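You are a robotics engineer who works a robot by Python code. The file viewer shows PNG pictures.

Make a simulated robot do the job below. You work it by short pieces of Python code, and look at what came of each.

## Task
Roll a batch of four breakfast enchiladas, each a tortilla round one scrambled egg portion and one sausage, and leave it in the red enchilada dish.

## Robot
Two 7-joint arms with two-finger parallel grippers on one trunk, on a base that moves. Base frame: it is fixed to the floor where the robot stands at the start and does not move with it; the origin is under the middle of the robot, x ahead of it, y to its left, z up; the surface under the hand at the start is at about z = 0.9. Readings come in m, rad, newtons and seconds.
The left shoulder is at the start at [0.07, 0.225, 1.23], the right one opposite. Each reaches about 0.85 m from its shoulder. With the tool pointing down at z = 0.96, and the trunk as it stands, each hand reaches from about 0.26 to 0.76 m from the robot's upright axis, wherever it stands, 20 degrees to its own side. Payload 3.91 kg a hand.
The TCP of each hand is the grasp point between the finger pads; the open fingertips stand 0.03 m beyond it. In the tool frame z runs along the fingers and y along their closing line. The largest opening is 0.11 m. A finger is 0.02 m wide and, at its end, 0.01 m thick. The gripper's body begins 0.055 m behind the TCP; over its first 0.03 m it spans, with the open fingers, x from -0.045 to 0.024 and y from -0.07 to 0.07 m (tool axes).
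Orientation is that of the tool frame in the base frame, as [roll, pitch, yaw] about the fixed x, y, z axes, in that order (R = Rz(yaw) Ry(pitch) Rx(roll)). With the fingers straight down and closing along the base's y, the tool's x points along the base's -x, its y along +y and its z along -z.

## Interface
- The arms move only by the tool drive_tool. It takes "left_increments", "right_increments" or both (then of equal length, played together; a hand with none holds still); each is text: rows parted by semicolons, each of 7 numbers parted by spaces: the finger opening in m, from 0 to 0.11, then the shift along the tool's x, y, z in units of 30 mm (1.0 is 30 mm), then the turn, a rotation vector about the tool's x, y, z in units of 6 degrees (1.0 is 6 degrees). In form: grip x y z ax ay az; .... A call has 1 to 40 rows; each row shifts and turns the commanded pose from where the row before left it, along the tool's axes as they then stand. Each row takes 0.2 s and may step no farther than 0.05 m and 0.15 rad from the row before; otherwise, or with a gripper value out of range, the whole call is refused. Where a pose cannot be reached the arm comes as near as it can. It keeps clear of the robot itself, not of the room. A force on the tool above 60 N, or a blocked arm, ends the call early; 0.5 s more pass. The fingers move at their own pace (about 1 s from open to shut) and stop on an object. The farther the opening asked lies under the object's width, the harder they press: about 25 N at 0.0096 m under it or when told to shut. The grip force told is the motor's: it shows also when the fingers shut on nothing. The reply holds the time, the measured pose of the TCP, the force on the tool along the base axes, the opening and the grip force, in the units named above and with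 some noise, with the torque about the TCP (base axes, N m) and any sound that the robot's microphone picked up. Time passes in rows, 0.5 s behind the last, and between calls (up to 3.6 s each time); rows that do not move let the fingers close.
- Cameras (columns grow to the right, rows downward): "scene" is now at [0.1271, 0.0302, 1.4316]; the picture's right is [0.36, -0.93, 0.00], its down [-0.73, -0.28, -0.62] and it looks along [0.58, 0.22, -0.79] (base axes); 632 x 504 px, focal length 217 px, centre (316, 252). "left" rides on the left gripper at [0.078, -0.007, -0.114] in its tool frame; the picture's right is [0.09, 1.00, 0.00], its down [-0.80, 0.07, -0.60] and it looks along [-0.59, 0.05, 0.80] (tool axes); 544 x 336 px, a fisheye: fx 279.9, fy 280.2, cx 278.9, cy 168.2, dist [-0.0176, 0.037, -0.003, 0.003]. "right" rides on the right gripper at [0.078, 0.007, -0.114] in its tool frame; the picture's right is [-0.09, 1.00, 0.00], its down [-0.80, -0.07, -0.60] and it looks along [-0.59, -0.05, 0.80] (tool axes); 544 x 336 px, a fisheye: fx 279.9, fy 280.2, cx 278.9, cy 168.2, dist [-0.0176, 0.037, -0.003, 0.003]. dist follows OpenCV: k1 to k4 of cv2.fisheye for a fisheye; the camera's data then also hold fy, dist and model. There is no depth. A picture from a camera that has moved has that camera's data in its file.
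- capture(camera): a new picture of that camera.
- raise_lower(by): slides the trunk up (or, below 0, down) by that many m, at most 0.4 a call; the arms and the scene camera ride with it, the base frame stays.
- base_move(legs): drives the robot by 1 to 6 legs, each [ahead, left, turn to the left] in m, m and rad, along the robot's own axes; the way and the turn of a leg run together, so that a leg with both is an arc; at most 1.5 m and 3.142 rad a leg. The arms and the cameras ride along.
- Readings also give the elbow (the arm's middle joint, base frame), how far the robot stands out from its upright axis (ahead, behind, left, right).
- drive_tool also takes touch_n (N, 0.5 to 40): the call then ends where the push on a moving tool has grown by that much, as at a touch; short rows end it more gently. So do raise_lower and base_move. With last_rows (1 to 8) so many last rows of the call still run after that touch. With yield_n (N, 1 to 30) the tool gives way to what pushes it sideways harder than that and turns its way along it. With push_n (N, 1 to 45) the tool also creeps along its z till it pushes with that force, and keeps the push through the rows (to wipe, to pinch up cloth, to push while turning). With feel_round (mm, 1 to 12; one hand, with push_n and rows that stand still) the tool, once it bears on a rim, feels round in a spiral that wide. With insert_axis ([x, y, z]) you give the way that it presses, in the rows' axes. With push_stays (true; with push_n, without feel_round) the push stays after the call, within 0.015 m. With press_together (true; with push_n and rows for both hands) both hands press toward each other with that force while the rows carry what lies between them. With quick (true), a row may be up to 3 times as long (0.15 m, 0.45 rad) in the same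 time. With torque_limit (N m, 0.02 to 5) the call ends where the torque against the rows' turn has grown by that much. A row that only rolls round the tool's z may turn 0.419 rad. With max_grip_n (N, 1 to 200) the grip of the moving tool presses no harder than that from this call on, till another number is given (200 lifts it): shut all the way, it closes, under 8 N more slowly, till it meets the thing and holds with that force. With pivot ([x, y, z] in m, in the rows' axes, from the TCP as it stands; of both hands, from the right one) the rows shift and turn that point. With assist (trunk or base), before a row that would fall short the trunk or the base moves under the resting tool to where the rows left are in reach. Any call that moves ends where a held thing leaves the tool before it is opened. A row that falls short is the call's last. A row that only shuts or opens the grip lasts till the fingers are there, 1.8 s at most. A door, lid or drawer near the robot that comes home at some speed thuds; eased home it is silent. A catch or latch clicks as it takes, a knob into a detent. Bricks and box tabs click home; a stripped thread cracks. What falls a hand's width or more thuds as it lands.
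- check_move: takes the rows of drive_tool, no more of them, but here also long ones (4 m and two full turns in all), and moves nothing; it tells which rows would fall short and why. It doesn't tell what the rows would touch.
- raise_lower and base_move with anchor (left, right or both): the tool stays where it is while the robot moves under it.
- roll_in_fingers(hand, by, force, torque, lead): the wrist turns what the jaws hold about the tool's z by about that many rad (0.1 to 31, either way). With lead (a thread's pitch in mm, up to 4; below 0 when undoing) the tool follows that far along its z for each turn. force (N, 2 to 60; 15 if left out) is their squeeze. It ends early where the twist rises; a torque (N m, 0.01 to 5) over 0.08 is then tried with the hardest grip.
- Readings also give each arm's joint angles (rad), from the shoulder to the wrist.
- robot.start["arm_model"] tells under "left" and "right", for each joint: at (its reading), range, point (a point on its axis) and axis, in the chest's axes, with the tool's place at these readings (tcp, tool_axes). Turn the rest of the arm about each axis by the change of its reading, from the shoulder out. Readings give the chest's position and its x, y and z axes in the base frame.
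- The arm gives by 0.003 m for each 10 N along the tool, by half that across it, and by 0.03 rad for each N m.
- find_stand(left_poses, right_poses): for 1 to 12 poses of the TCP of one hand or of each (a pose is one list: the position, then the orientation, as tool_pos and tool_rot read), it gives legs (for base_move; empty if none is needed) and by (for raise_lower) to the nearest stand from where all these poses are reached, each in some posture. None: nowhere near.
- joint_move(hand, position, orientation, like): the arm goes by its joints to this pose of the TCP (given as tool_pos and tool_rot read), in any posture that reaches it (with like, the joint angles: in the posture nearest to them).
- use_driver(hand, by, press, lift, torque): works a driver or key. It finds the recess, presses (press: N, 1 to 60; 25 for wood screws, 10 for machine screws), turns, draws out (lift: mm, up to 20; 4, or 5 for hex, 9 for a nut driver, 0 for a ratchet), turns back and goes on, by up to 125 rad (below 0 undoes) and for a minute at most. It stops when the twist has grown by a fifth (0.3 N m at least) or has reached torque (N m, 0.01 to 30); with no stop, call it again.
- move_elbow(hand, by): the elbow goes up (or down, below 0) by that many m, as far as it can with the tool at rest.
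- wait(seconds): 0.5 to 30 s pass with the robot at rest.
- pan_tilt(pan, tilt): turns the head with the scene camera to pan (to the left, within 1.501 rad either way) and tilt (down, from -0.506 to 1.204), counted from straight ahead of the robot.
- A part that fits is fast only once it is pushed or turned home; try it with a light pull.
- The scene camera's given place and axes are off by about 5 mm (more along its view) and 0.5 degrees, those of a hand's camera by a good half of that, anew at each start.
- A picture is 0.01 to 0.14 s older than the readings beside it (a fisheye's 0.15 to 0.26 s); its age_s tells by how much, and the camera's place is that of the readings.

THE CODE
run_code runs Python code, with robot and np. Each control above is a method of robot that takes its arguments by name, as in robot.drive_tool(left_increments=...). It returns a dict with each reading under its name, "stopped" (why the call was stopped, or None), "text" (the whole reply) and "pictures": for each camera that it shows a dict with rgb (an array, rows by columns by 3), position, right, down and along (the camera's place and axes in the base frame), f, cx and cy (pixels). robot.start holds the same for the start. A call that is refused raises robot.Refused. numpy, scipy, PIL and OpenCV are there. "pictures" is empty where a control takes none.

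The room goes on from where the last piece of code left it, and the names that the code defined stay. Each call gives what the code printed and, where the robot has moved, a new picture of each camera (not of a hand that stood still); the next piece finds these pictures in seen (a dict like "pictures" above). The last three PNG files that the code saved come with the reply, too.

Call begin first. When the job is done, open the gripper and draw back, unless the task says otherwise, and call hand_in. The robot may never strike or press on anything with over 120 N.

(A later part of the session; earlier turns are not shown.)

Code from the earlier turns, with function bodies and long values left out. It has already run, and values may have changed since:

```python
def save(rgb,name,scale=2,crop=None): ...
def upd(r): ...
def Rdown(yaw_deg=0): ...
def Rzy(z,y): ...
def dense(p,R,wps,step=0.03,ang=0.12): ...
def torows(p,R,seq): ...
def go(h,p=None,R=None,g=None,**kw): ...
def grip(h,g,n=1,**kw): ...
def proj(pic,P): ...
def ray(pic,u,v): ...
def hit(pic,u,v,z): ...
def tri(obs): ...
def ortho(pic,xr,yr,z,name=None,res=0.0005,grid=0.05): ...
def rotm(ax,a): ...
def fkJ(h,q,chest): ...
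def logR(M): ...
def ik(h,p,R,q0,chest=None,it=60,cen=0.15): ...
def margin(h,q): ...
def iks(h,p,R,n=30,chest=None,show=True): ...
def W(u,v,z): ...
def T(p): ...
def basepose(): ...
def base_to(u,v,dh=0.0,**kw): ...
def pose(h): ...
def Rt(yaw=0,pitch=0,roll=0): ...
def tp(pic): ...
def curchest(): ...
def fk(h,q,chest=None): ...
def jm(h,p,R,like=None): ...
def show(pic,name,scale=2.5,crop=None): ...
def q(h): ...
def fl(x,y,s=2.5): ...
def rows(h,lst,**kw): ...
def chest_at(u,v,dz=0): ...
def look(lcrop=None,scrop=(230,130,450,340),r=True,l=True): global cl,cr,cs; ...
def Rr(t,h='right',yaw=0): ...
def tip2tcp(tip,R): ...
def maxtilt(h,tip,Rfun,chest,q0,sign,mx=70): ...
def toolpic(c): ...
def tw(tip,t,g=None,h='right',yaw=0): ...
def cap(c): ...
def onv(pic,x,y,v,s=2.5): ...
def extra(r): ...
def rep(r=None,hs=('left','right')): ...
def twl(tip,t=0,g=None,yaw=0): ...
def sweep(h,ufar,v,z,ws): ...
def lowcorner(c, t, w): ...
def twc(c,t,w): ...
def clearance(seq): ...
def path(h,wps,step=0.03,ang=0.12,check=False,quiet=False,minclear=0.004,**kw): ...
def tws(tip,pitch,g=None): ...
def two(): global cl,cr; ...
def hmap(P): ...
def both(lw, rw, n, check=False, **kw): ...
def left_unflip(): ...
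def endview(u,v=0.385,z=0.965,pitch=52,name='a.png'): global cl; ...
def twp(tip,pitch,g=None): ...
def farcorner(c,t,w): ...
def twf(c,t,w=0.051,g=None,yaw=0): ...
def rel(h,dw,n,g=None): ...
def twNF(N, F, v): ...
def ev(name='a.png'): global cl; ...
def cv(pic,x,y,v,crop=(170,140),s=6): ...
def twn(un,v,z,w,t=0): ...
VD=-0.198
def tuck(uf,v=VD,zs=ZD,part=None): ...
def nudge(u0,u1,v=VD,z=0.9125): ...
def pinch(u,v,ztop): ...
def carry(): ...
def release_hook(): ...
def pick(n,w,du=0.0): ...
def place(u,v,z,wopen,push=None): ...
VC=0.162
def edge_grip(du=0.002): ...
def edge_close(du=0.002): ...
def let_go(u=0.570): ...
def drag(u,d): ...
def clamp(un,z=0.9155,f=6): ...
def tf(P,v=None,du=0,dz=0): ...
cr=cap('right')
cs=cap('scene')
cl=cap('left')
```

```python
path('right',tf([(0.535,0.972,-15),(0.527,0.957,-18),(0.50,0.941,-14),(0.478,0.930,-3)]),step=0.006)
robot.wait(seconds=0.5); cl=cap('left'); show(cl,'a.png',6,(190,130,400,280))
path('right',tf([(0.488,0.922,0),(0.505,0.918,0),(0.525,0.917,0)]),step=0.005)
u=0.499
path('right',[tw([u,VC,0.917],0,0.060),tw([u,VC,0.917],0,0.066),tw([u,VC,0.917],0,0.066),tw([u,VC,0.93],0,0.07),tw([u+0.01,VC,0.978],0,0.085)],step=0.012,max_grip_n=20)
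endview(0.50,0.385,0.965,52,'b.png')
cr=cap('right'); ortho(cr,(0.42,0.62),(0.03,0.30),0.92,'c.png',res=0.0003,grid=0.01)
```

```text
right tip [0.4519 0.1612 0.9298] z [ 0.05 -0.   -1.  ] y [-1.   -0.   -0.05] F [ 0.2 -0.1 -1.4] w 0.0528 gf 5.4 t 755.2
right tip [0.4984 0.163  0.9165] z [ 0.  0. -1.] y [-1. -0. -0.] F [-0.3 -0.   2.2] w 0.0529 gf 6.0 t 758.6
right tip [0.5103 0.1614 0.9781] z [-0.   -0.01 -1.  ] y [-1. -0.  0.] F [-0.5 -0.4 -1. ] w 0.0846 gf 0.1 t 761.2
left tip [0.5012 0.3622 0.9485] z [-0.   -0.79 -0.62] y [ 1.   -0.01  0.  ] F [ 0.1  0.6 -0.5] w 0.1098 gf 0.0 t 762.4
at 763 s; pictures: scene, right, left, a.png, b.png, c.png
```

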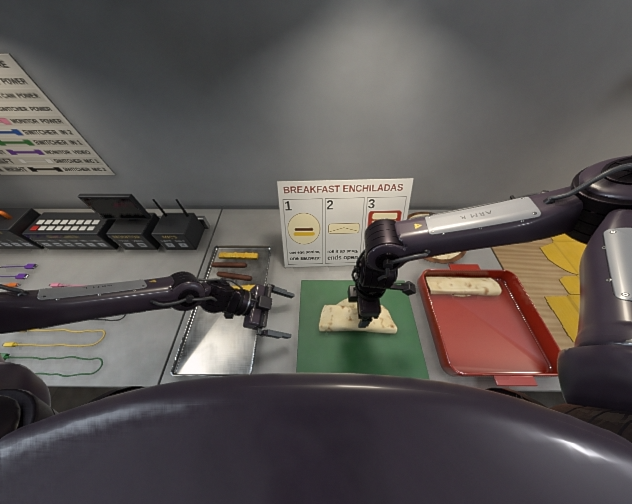

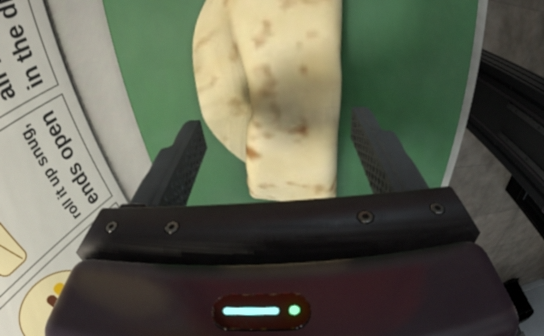

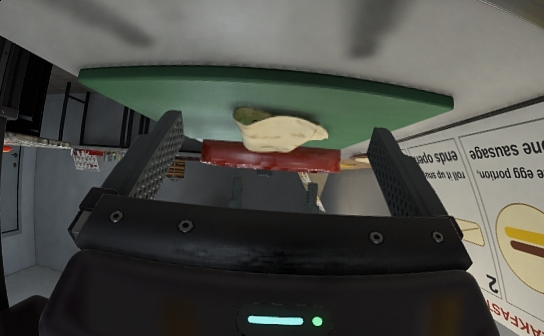

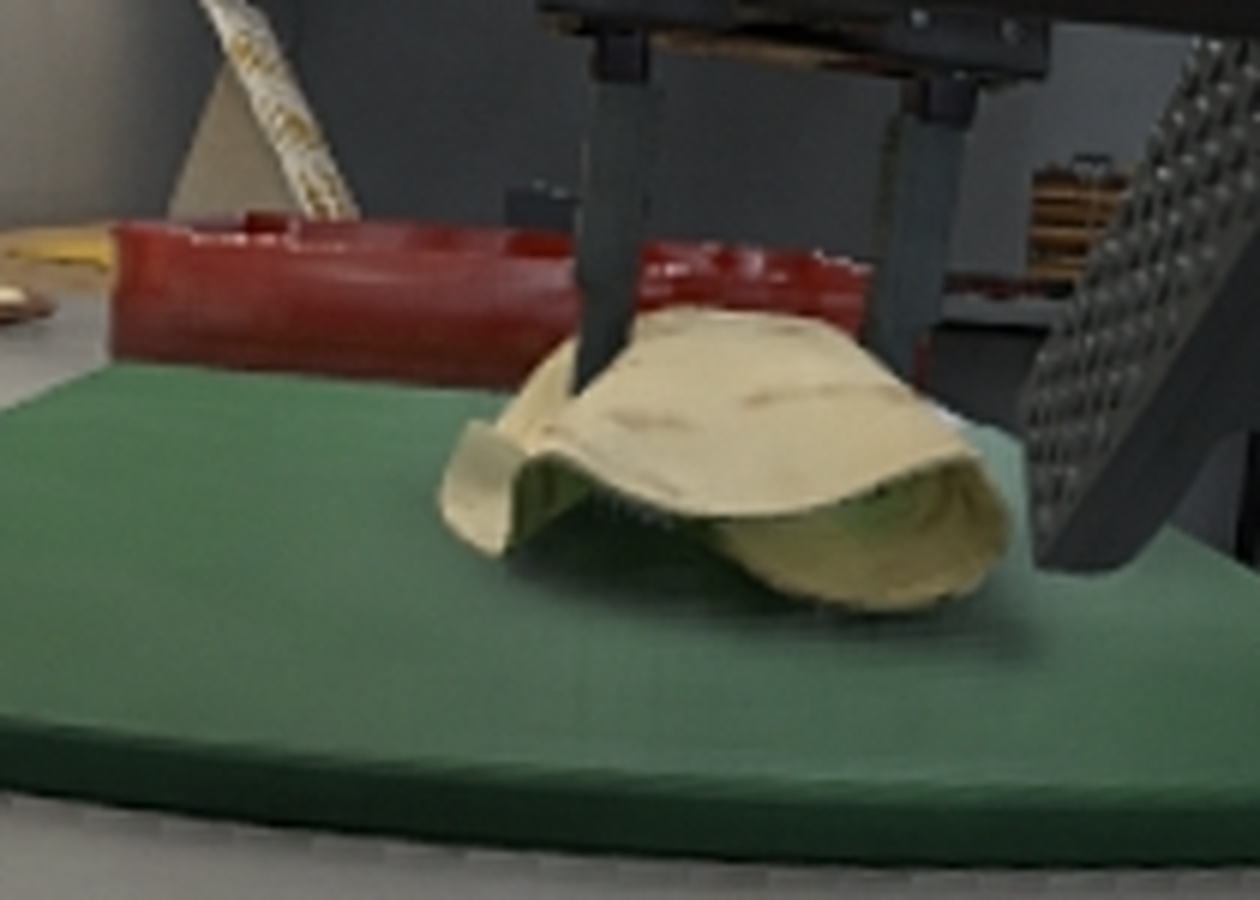

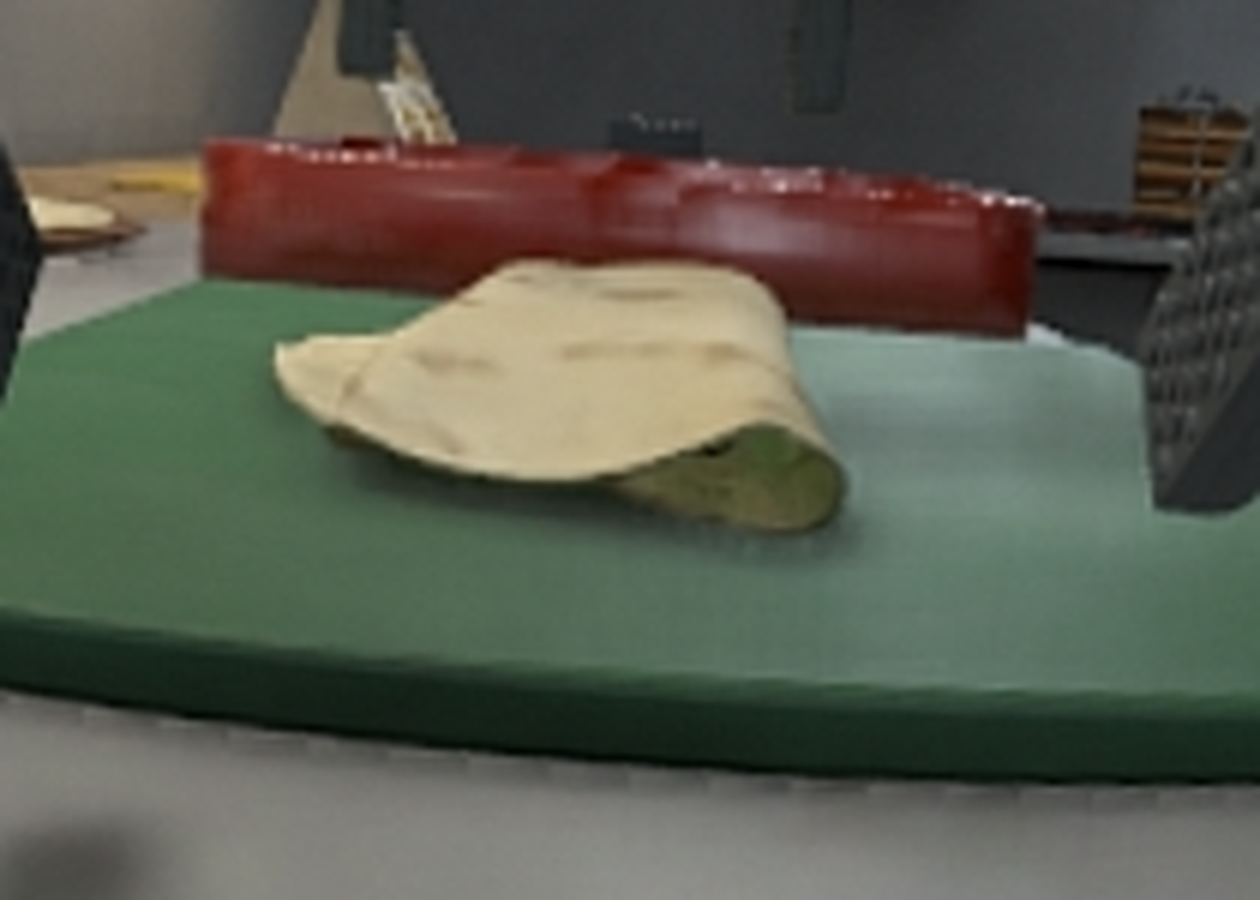

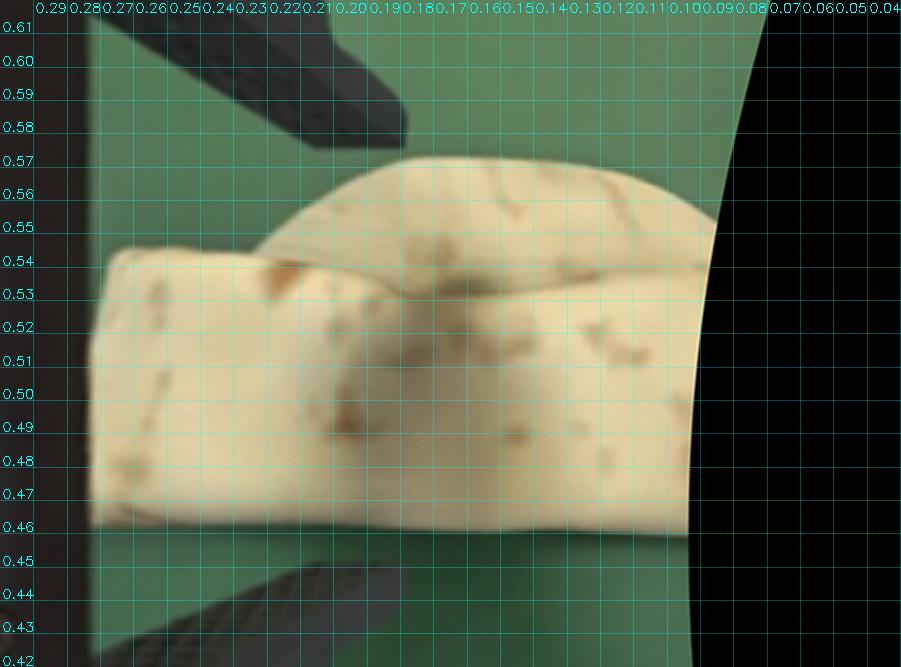

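```python
drag(0.556,0.054)
```

```text
right tip [0.5564 0.1623 0.9653] z [ 0.    0.01 -1.  ] y [-1.    0.01 -0.  ] F [ 0.2 -0.7 -0.5] w 0.0461 gf 0.1 t 764.2
right tip [0.5557 0.1619 0.9652] z [-0.  0. -1.] y [-1.    0.01  0.  ] F [-0.2  0.   0.3] w 0.0068 gf 0.1 t 765.1
right tip [0.5558 0.1613 0.9179] z [ 0.  0. -1.] y [-1.  0. -0.] F [ 0.2  0.5 -0.6] w 0.0 gf 3.7 t 767.0
right tip [0.5567 0.1614 0.9136] z [ 0.  0. -1.] y [-1.  0. -0.] F [-0.3  0.9  0.3] w 0.0 gf 3.9 t 768.9
   >> stopped in row 7 (right hand): the force on the tool changed by as much as was asked; the commanded pose now lies on the row's line, as far along as the tool got
right tip [0.6097 0.1623 0.9131] z [ 0.  0. -1.] y [-1.  0. -0.] F [-0.7  0.2  3.7] w 0.0 gf 3.6 t 772.8
right tip [0.54   0.1604 0.9768] z [ 0.01  0.   -1.  ] y [-1.   -0.   -0.01] F [-0.4  0.1 -0.1] w 0.0849 gf 0.1 t 775.2
at 776 s; pictures: scene, right, a.png, b.png, c.png
```

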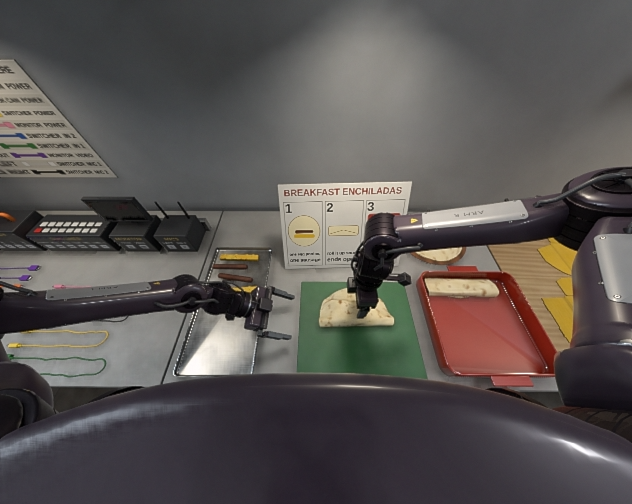

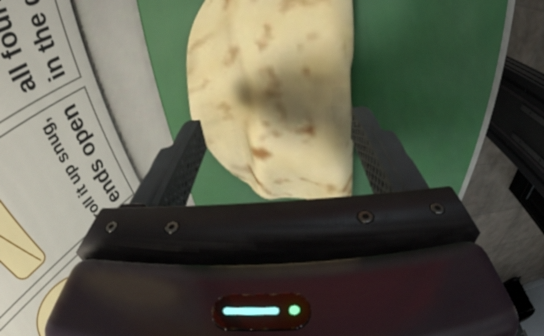

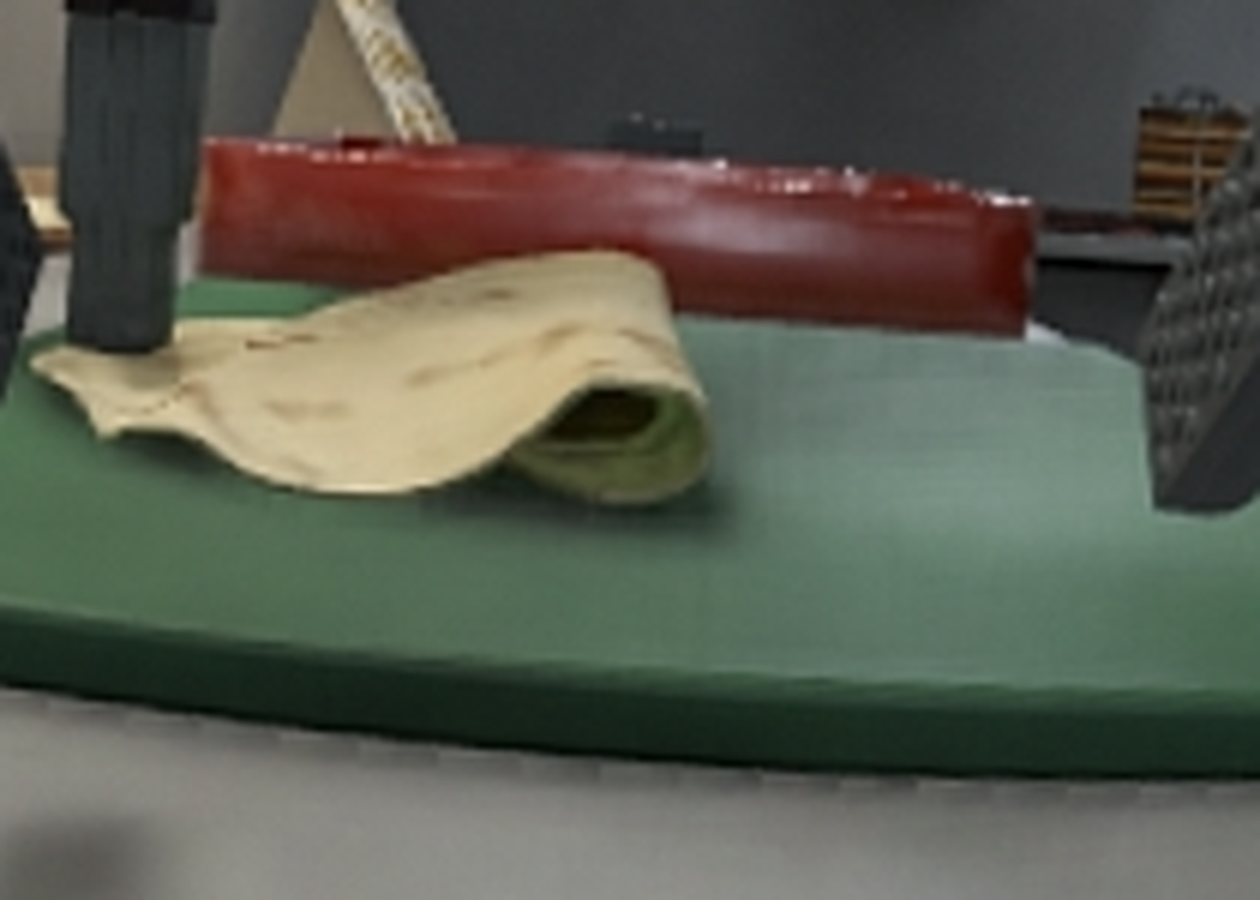

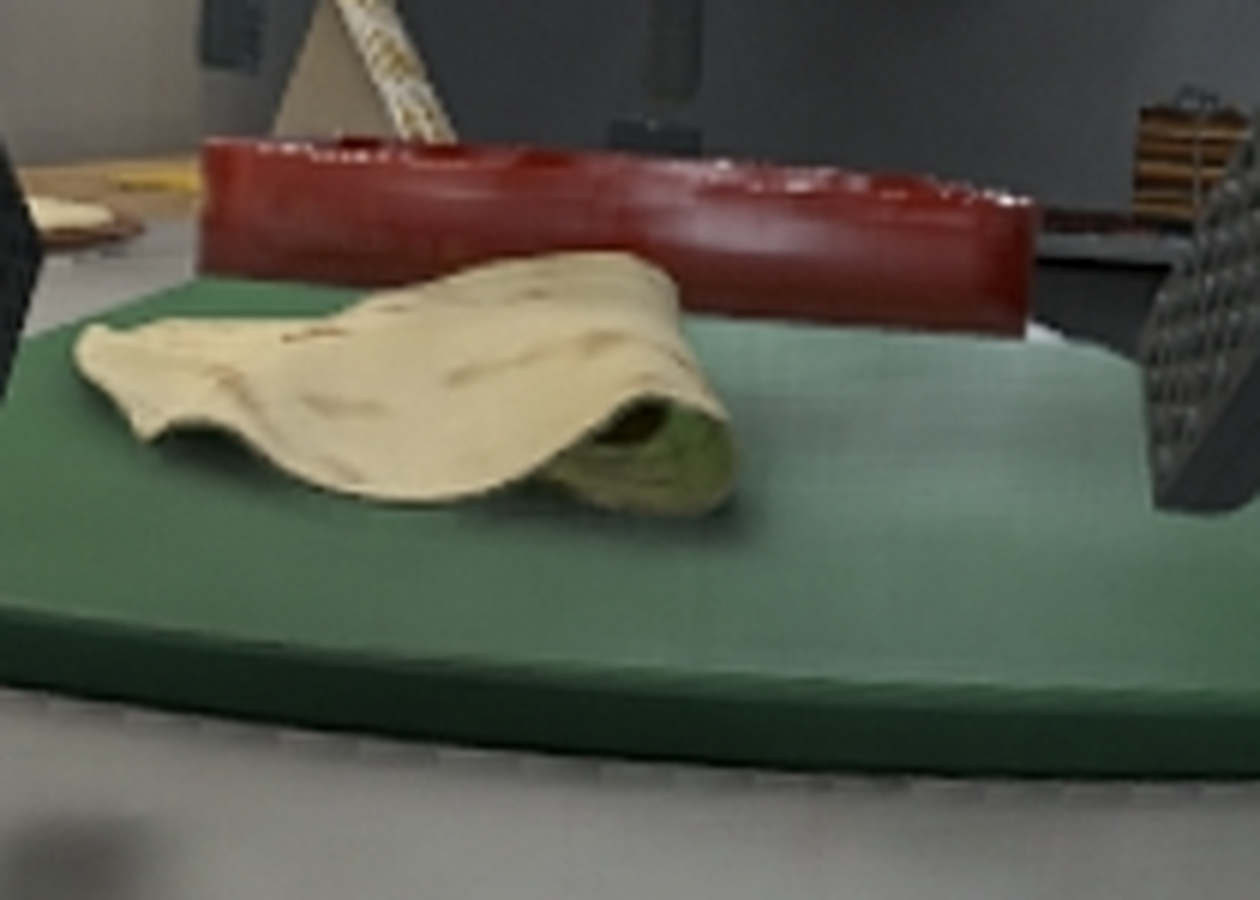

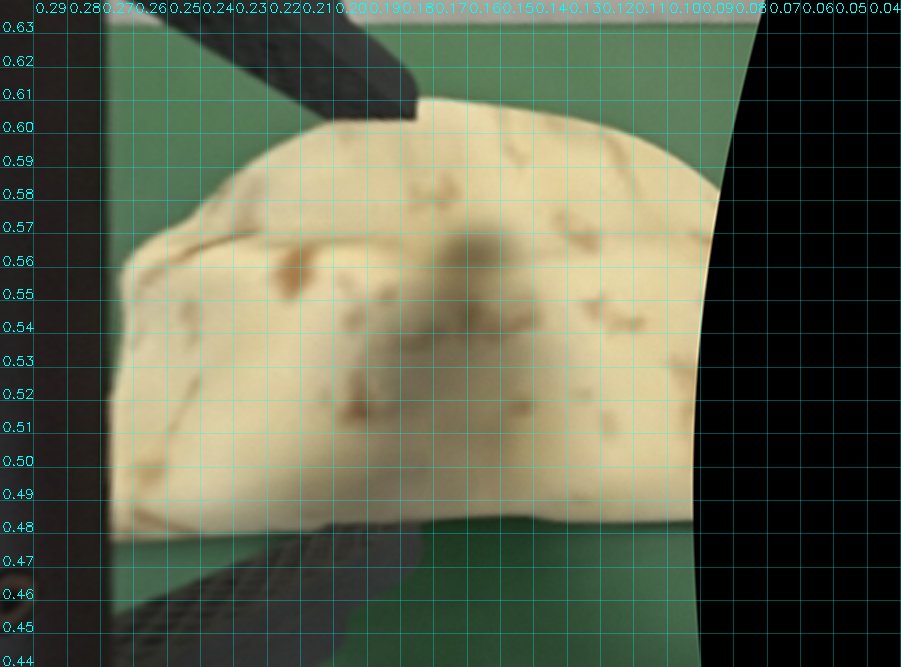

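```python
clamp(0.484)
path('right',[tw([0.512,VC,0.985],0,0.03)],step=0.01)
endview(0.505,0.40,0.975,52,'x.png'); show(cl,'a.png',6,(170,110,380,260))
path('right',tf([(0.48,0.985,25),(0.46,0.975,40)]),step=0.015)
path('right',tf([(0.463,0.958,40),(0.478,0.946,40),(0.498,0.935,36),(0.518,0.927,26),(0.538,0.922,14),(0.555,0.9195,3),(0.562,0.919,0)]),step=0.006)
robot.wait(seconds=0.5); cl=cap('left'); show(cl,'b.png',6,(170,130,380,280))
cs=cap('scene'); ortho(cs,(0.44,0.70),(-0.35,0.32),0.925,'c.png',res=0.0005,grid=0.02)
```

```text
right tip [0.5208 0.164  0.9451] z [-0. -0. -1.] y [-1. -0.  0.] F [-0.5  0.5  0. ] w 0.0849 gf 0.0 t 776.6
right tip [0.5207 0.1638 0.9454] z [-0. -0. -1.] y [-1. -0.  0.] F [-0.2  0.4  0. ] w 0.0849 gf 0.1 t 776.9
right tip [0.5206 0.1619 0.9236] z [ 0. -0. -1.] y [-1.  0. -0.] F [-0.3  0.5  0.7] w 0.0849 gf 0.0 t 777.8
right tip [0.5212 0.1611 0.915 ] z [ 0. -0. -1.] y [-1.  0. -0.] F [-0.9  0.7  1.1] w 0.0849 gf 0.0 t 779.1
right tip [0.5126 0.1613 0.9153] z [-0.  0. -1.] y [-1. -0.  0.] F [ 1.4 -0.7  2.2] w 0.0581 gf 0.1 t 780.6
right tip [0.5119 0.1622 0.9152] z [ 0.  0. -1.] y [-1. -0. -0.] F [ 0.2 -0.2  1.4] w 0.0524 gf 4.9 t 781.8
right tip [0.512  0.1623 0.9152] z [ 0.  0. -1.] y [-1. -0. -0.] F [-0.3 -0.9  1.4] w 0.0524 gf 4.7 t 782.5
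right tip [0.5118 0.1627 0.9323] z [ 0.  0. -1.] y [-1. -0. -0.] F [ 0.7 -0.3 -1.6] w 0.0529 gf 4.9 t 783.9
right tip [0.5122 0.1606 0.9852] z [ 0.  0. -1.] y [-1.  0. -0.] F [-0.1 -1.1 -1.7] w 0.0529 gf 4.7 t 786.3
left tip [0.5052 0.3757 0.9566] z [ 0.   -0.79 -0.61] y [ 1.  0. -0.] F [0.5 0.6 0.5] w 0.1098 gf 0.0 t 787.2
right tip [0.4408 0.1628 0.9923] z [-0.65  0.   -0.76] y [-0.76  0.    0.65] F [ 0.2  0.4 -1.4] w 0.0529 gf 4.1 t 789.6
right tip [0.5353 0.1615 0.9193] z [ 0.  0. -1.] y [-1. -0. -0.] F [-0.1 -0.1  0.2] w 0.053 gf 4.3 t 794.5
at 795 s; pictures: scene, right, left, a.png, b.png, c.png
```

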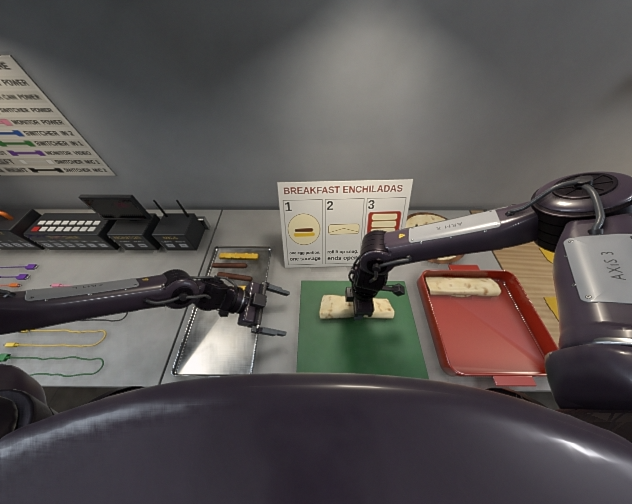

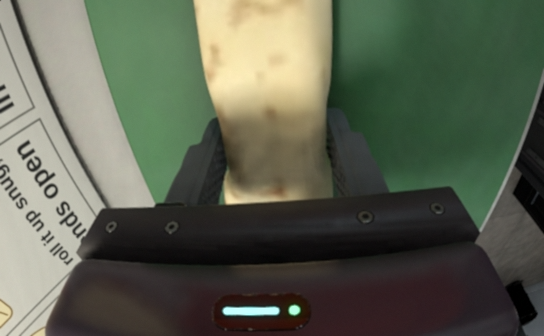

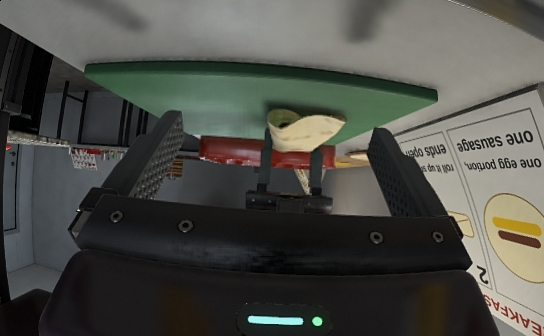

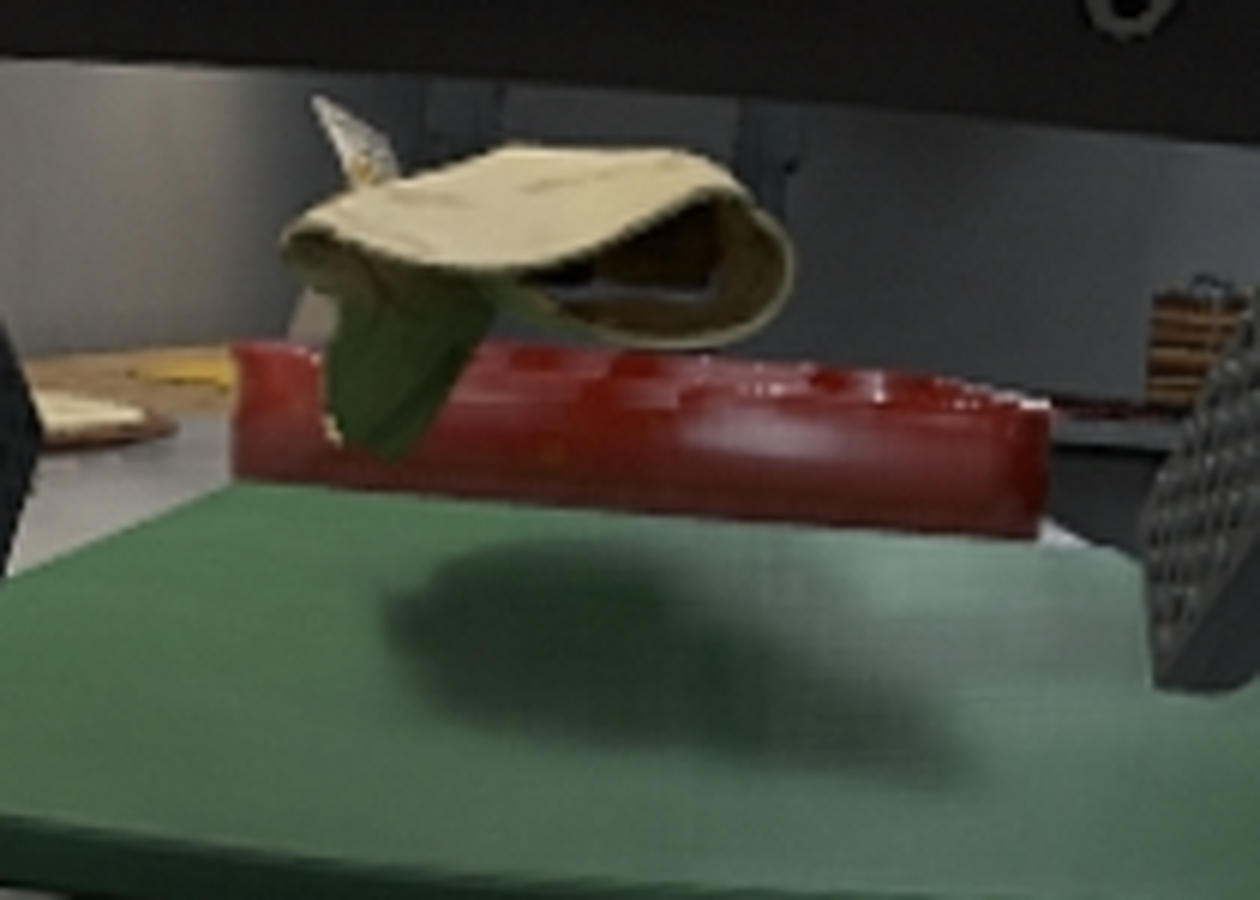

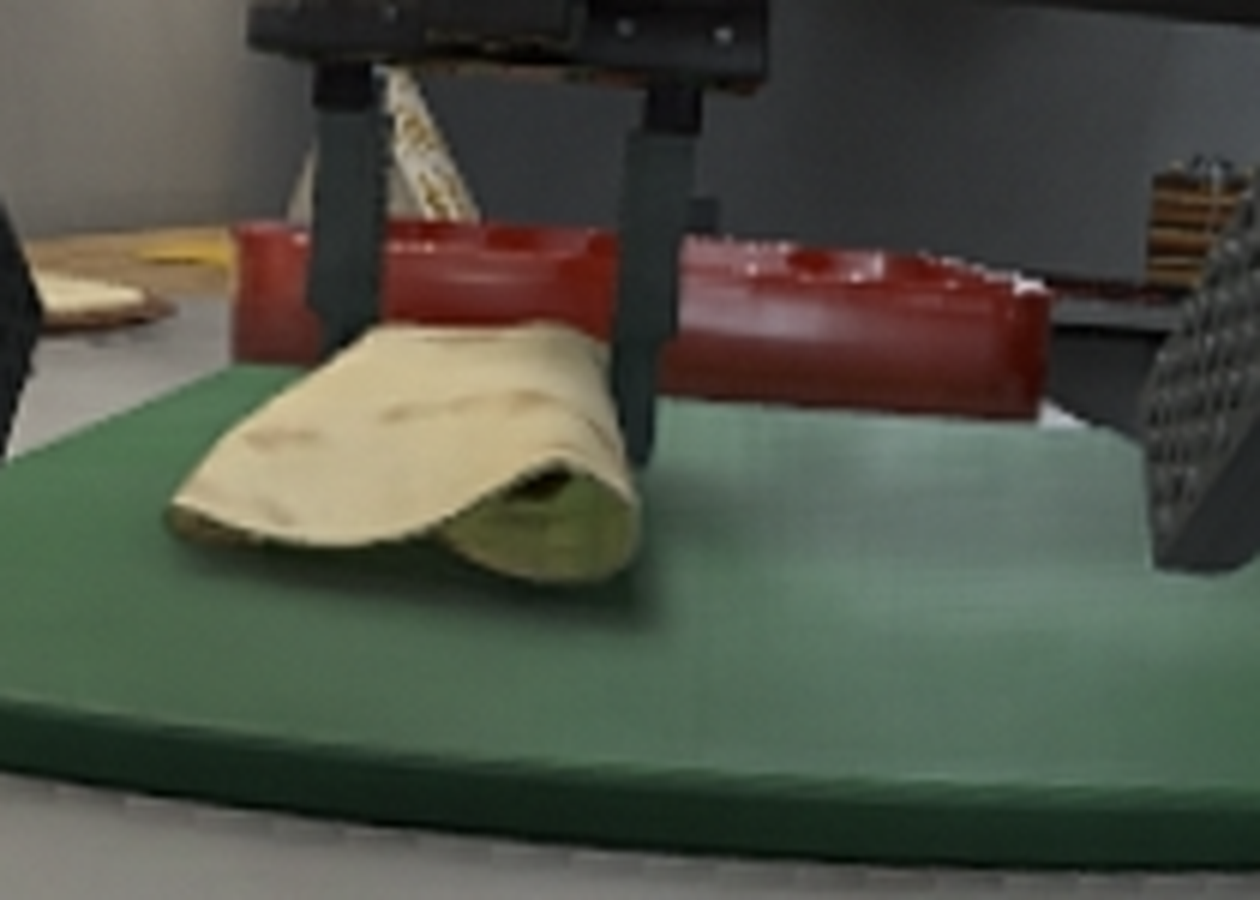

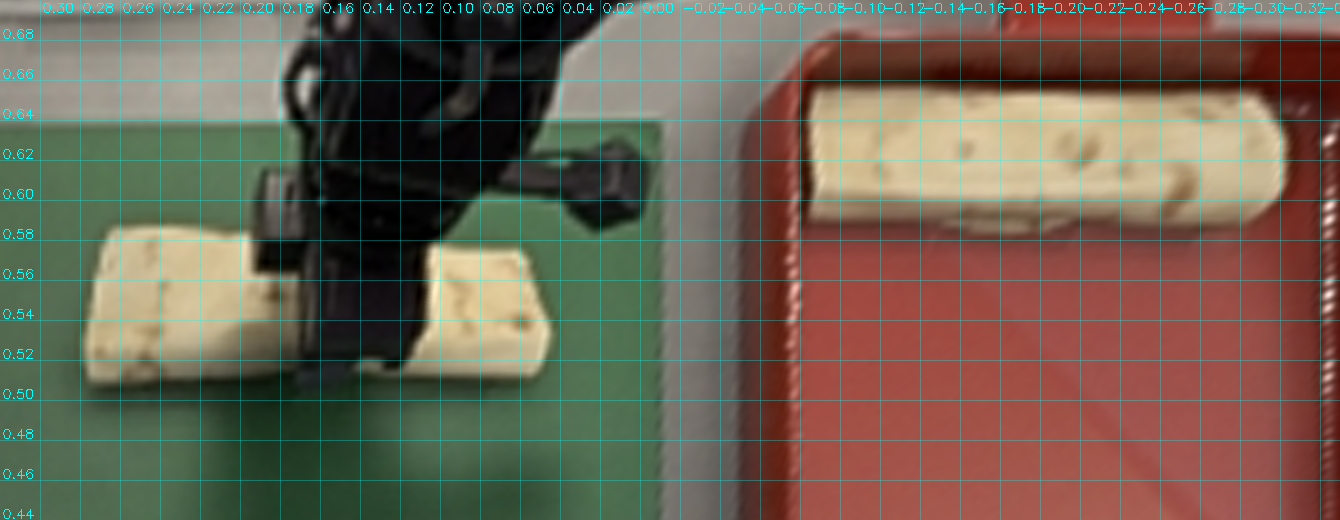

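```python
path('right',tf([(0.55,0.935,5),(0.53,0.97,10),(0.51,1.05,12)]),step=0.015)
TK=[(0.463,0.958,36),(0.478,0.946,36),(0.498,0.935,33),(0.518,0.927,25),(0.538,0.922,14),(0.555,0.9195,3),(0.562,0.9185,0)]
pre=tf([(0.49,1.05,20),(0.465,0.985,34)],v=VD)
main=tf(TK,v=VD,du=0.004,dz=-0.006)
path('right',pre+main,check=True)
path('right',pre,step=0.025)
path('left',[([0.53,0.38,1.06],Rt(-90,35),0.11),([0.53,0.08,1.07],Rt(-90,20),0.11)],step=0.04)
robot.wait(seconds=0.5); cl=cap('left'); show(cl,'a.png',6,(170,110,380,260))
```

```text
right tip [0.4832 0.1616 1.0559] z [-0.21 -0.   -0.98] y [-0.98  0.    0.21] F [ 0.5 -0.3 -1.8] w 0.0528 gf 4.9 t 797.7
right hand would fall short: row 9, 10, 11, 12 (row 9: joint 3, 5 at its end (1 is at the shoulder); short by 0.008 m and 0.0 rad; another posture of the arm reaches the last pose; with assist the robot looks for a place from which the rows are in reach)
right tip [ 0.472  -0.1012  1.0547] z [-0.31  0.   -0.95] y [-0.95  0.    0.31] F [-0.4  0.2 -1.6] w 0.0528 gf 4.6 t 801.6
   >> right hand out of reach, approached as far as the arm can: row 12 (row 12: joint 3, 5 at its end (1 is at the shoulder); short by 0.026 m and 0.017 rad)
left tip [0.5318 0.0683 1.0412] z [ 0.   -0.34 -0.94] y [ 1. -0.  0.] F [-0.1 -0.6  0.7] w 0.1098 gf 0.0 t 805.0
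at 806 s; pictures: scene, right, left, a.png
```

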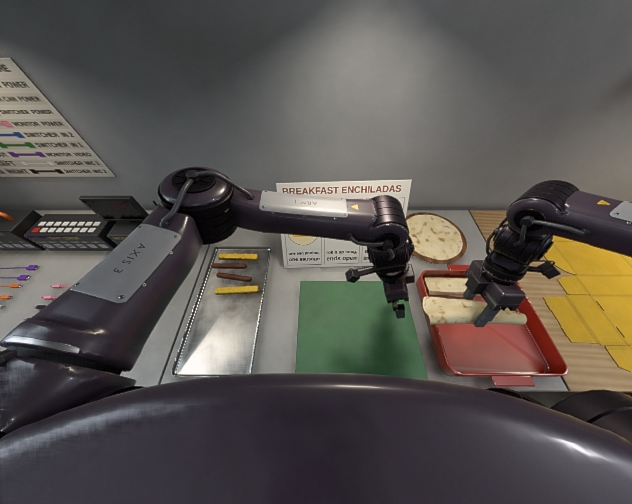

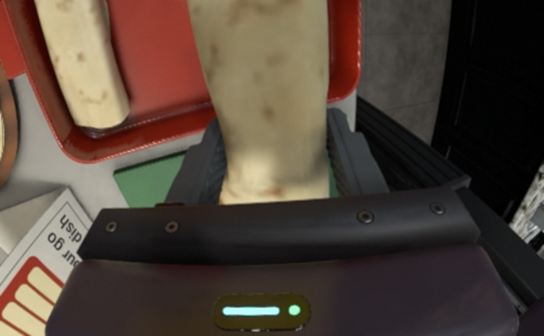

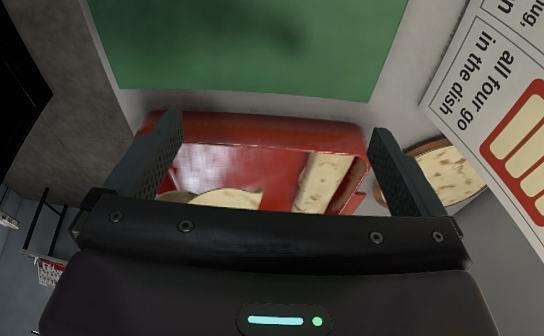

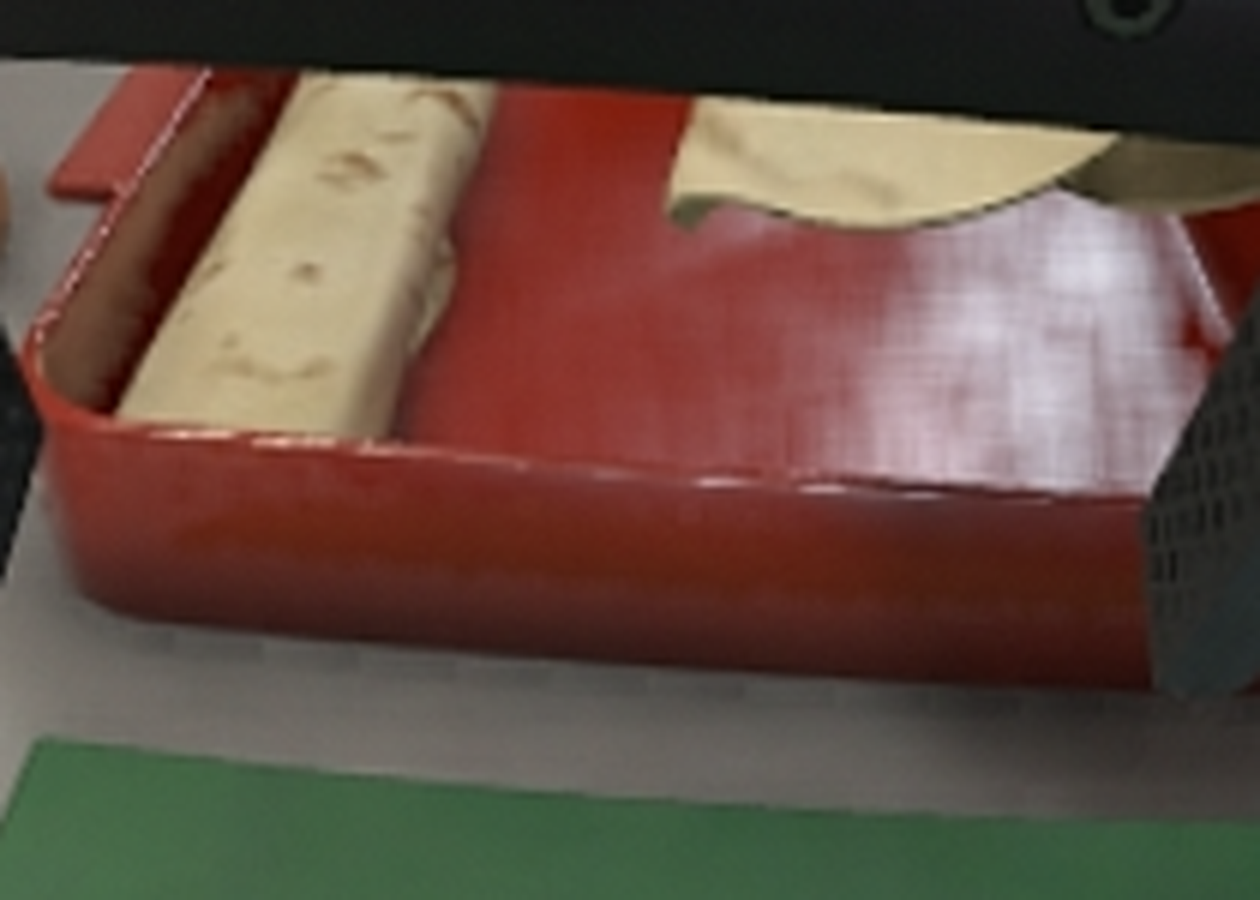

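```python
path('left',[([0.55,0.30,1.08],Rt(-90,20),0.11)],step=0.04)
path('right',tf([(0.52,1.05,15)],v=-0.04),step=0.025)
base_to(0.13,0.11)
pre=tf([(0.49,1.04,20),(0.467,0.985,34)],v=VD)
r=path('right',pre+main,check=True)
```

```text
left tip [0.5497 0.2912 1.0538] z [ 0.01 -0.34 -0.94] y [1.   0.   0.01] F [-0.5 -0.4 -0.3] w 0.1098 gf 0.0 t 808.1
right tip [ 0.4941 -0.0387  1.0569] z [-0.27 -0.   -0.96] y [-0.96 -0.01  0.27] F [ 0.5  0.3 -1.5] w 0.0528 gf 4.5 t 809.3
base [0.1379 0.1094 0.01  ] None
every row is in reach
at 819 s; pictures: scene, right, left
```

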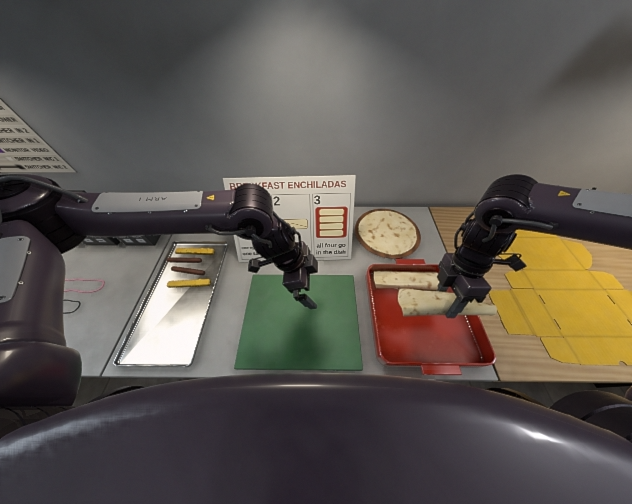

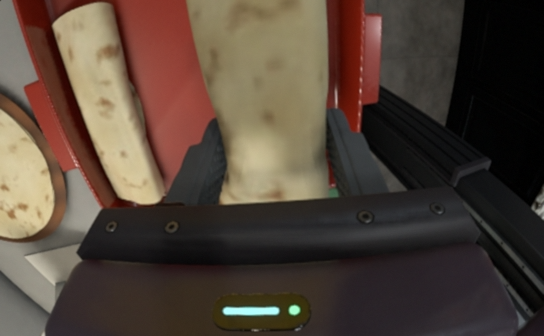

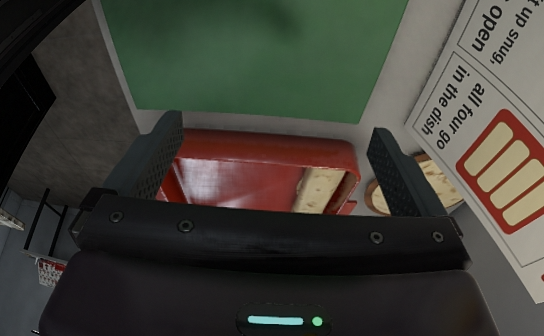

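```python
path('right',pre,step=0.02)
def dishview(u=0.52,name='a.png'):
    global cl
    go('left',[u,0.06,1.08],Rt(-90,24),0.11); robot.wait(seconds=0.5); cl=cap('left'); show(cl,name,5,(150,110,400,270))
dishview(0.52,'x.png')
path('right',main[:3],step=0.006)
robot.wait(seconds=0.5); cl=cap('left'); show(cl,'a.png',5,(150,110,400,270))
path('right',main[3:],step=0.006)
r=upd(robot.wait(seconds=0.5)); rep(r,('right',)); cl=cap('left'); show(cl,'b.png',5,(150,110,400,270)); cr=cap('right'); show(cr,'c.png',2.5)
```

```text
right tip [ 0.4461 -0.1962  0.9991] z [-0.56 -0.   -0.83] y [-0.83  0.    0.56] F [-0.3 -0.  -1.9] w 0.0528 gf 4.2 t 821.0
left tip [0.5179 0.0473 1.0551] z [ 0.   -0.4  -0.92] y [ 1.  0. -0.] F [-0.4  0.2 -0.4] w 0.1098 gf 0.0 t 822.3
right tip [ 0.479  -0.1982  0.9436] z [-0.55 -0.01 -0.84] y [-0.84  0.    0.55] F [-0.1 -0.5 -1. ] w 0.0528 gf 4.0 t 826.3
right tip [ 0.5406 -0.1984  0.9134] z [-0.01  0.   -1.  ] y [-1.    0.    0.01] F [ 0.5  0.1 -0.4] w 0.0528 gf 4.1 t 829.7
right tip [ 0.5408 -0.1989  0.9135] z [-0.01  0.01 -1.  ] y [-1.    0.    0.01] F [ 0.2 -0.1 -0.8] w 0.0528 gf 5.0 t 830.4
at 830 s; pictures: scene, right, left, a.png, b.png, c.png
```

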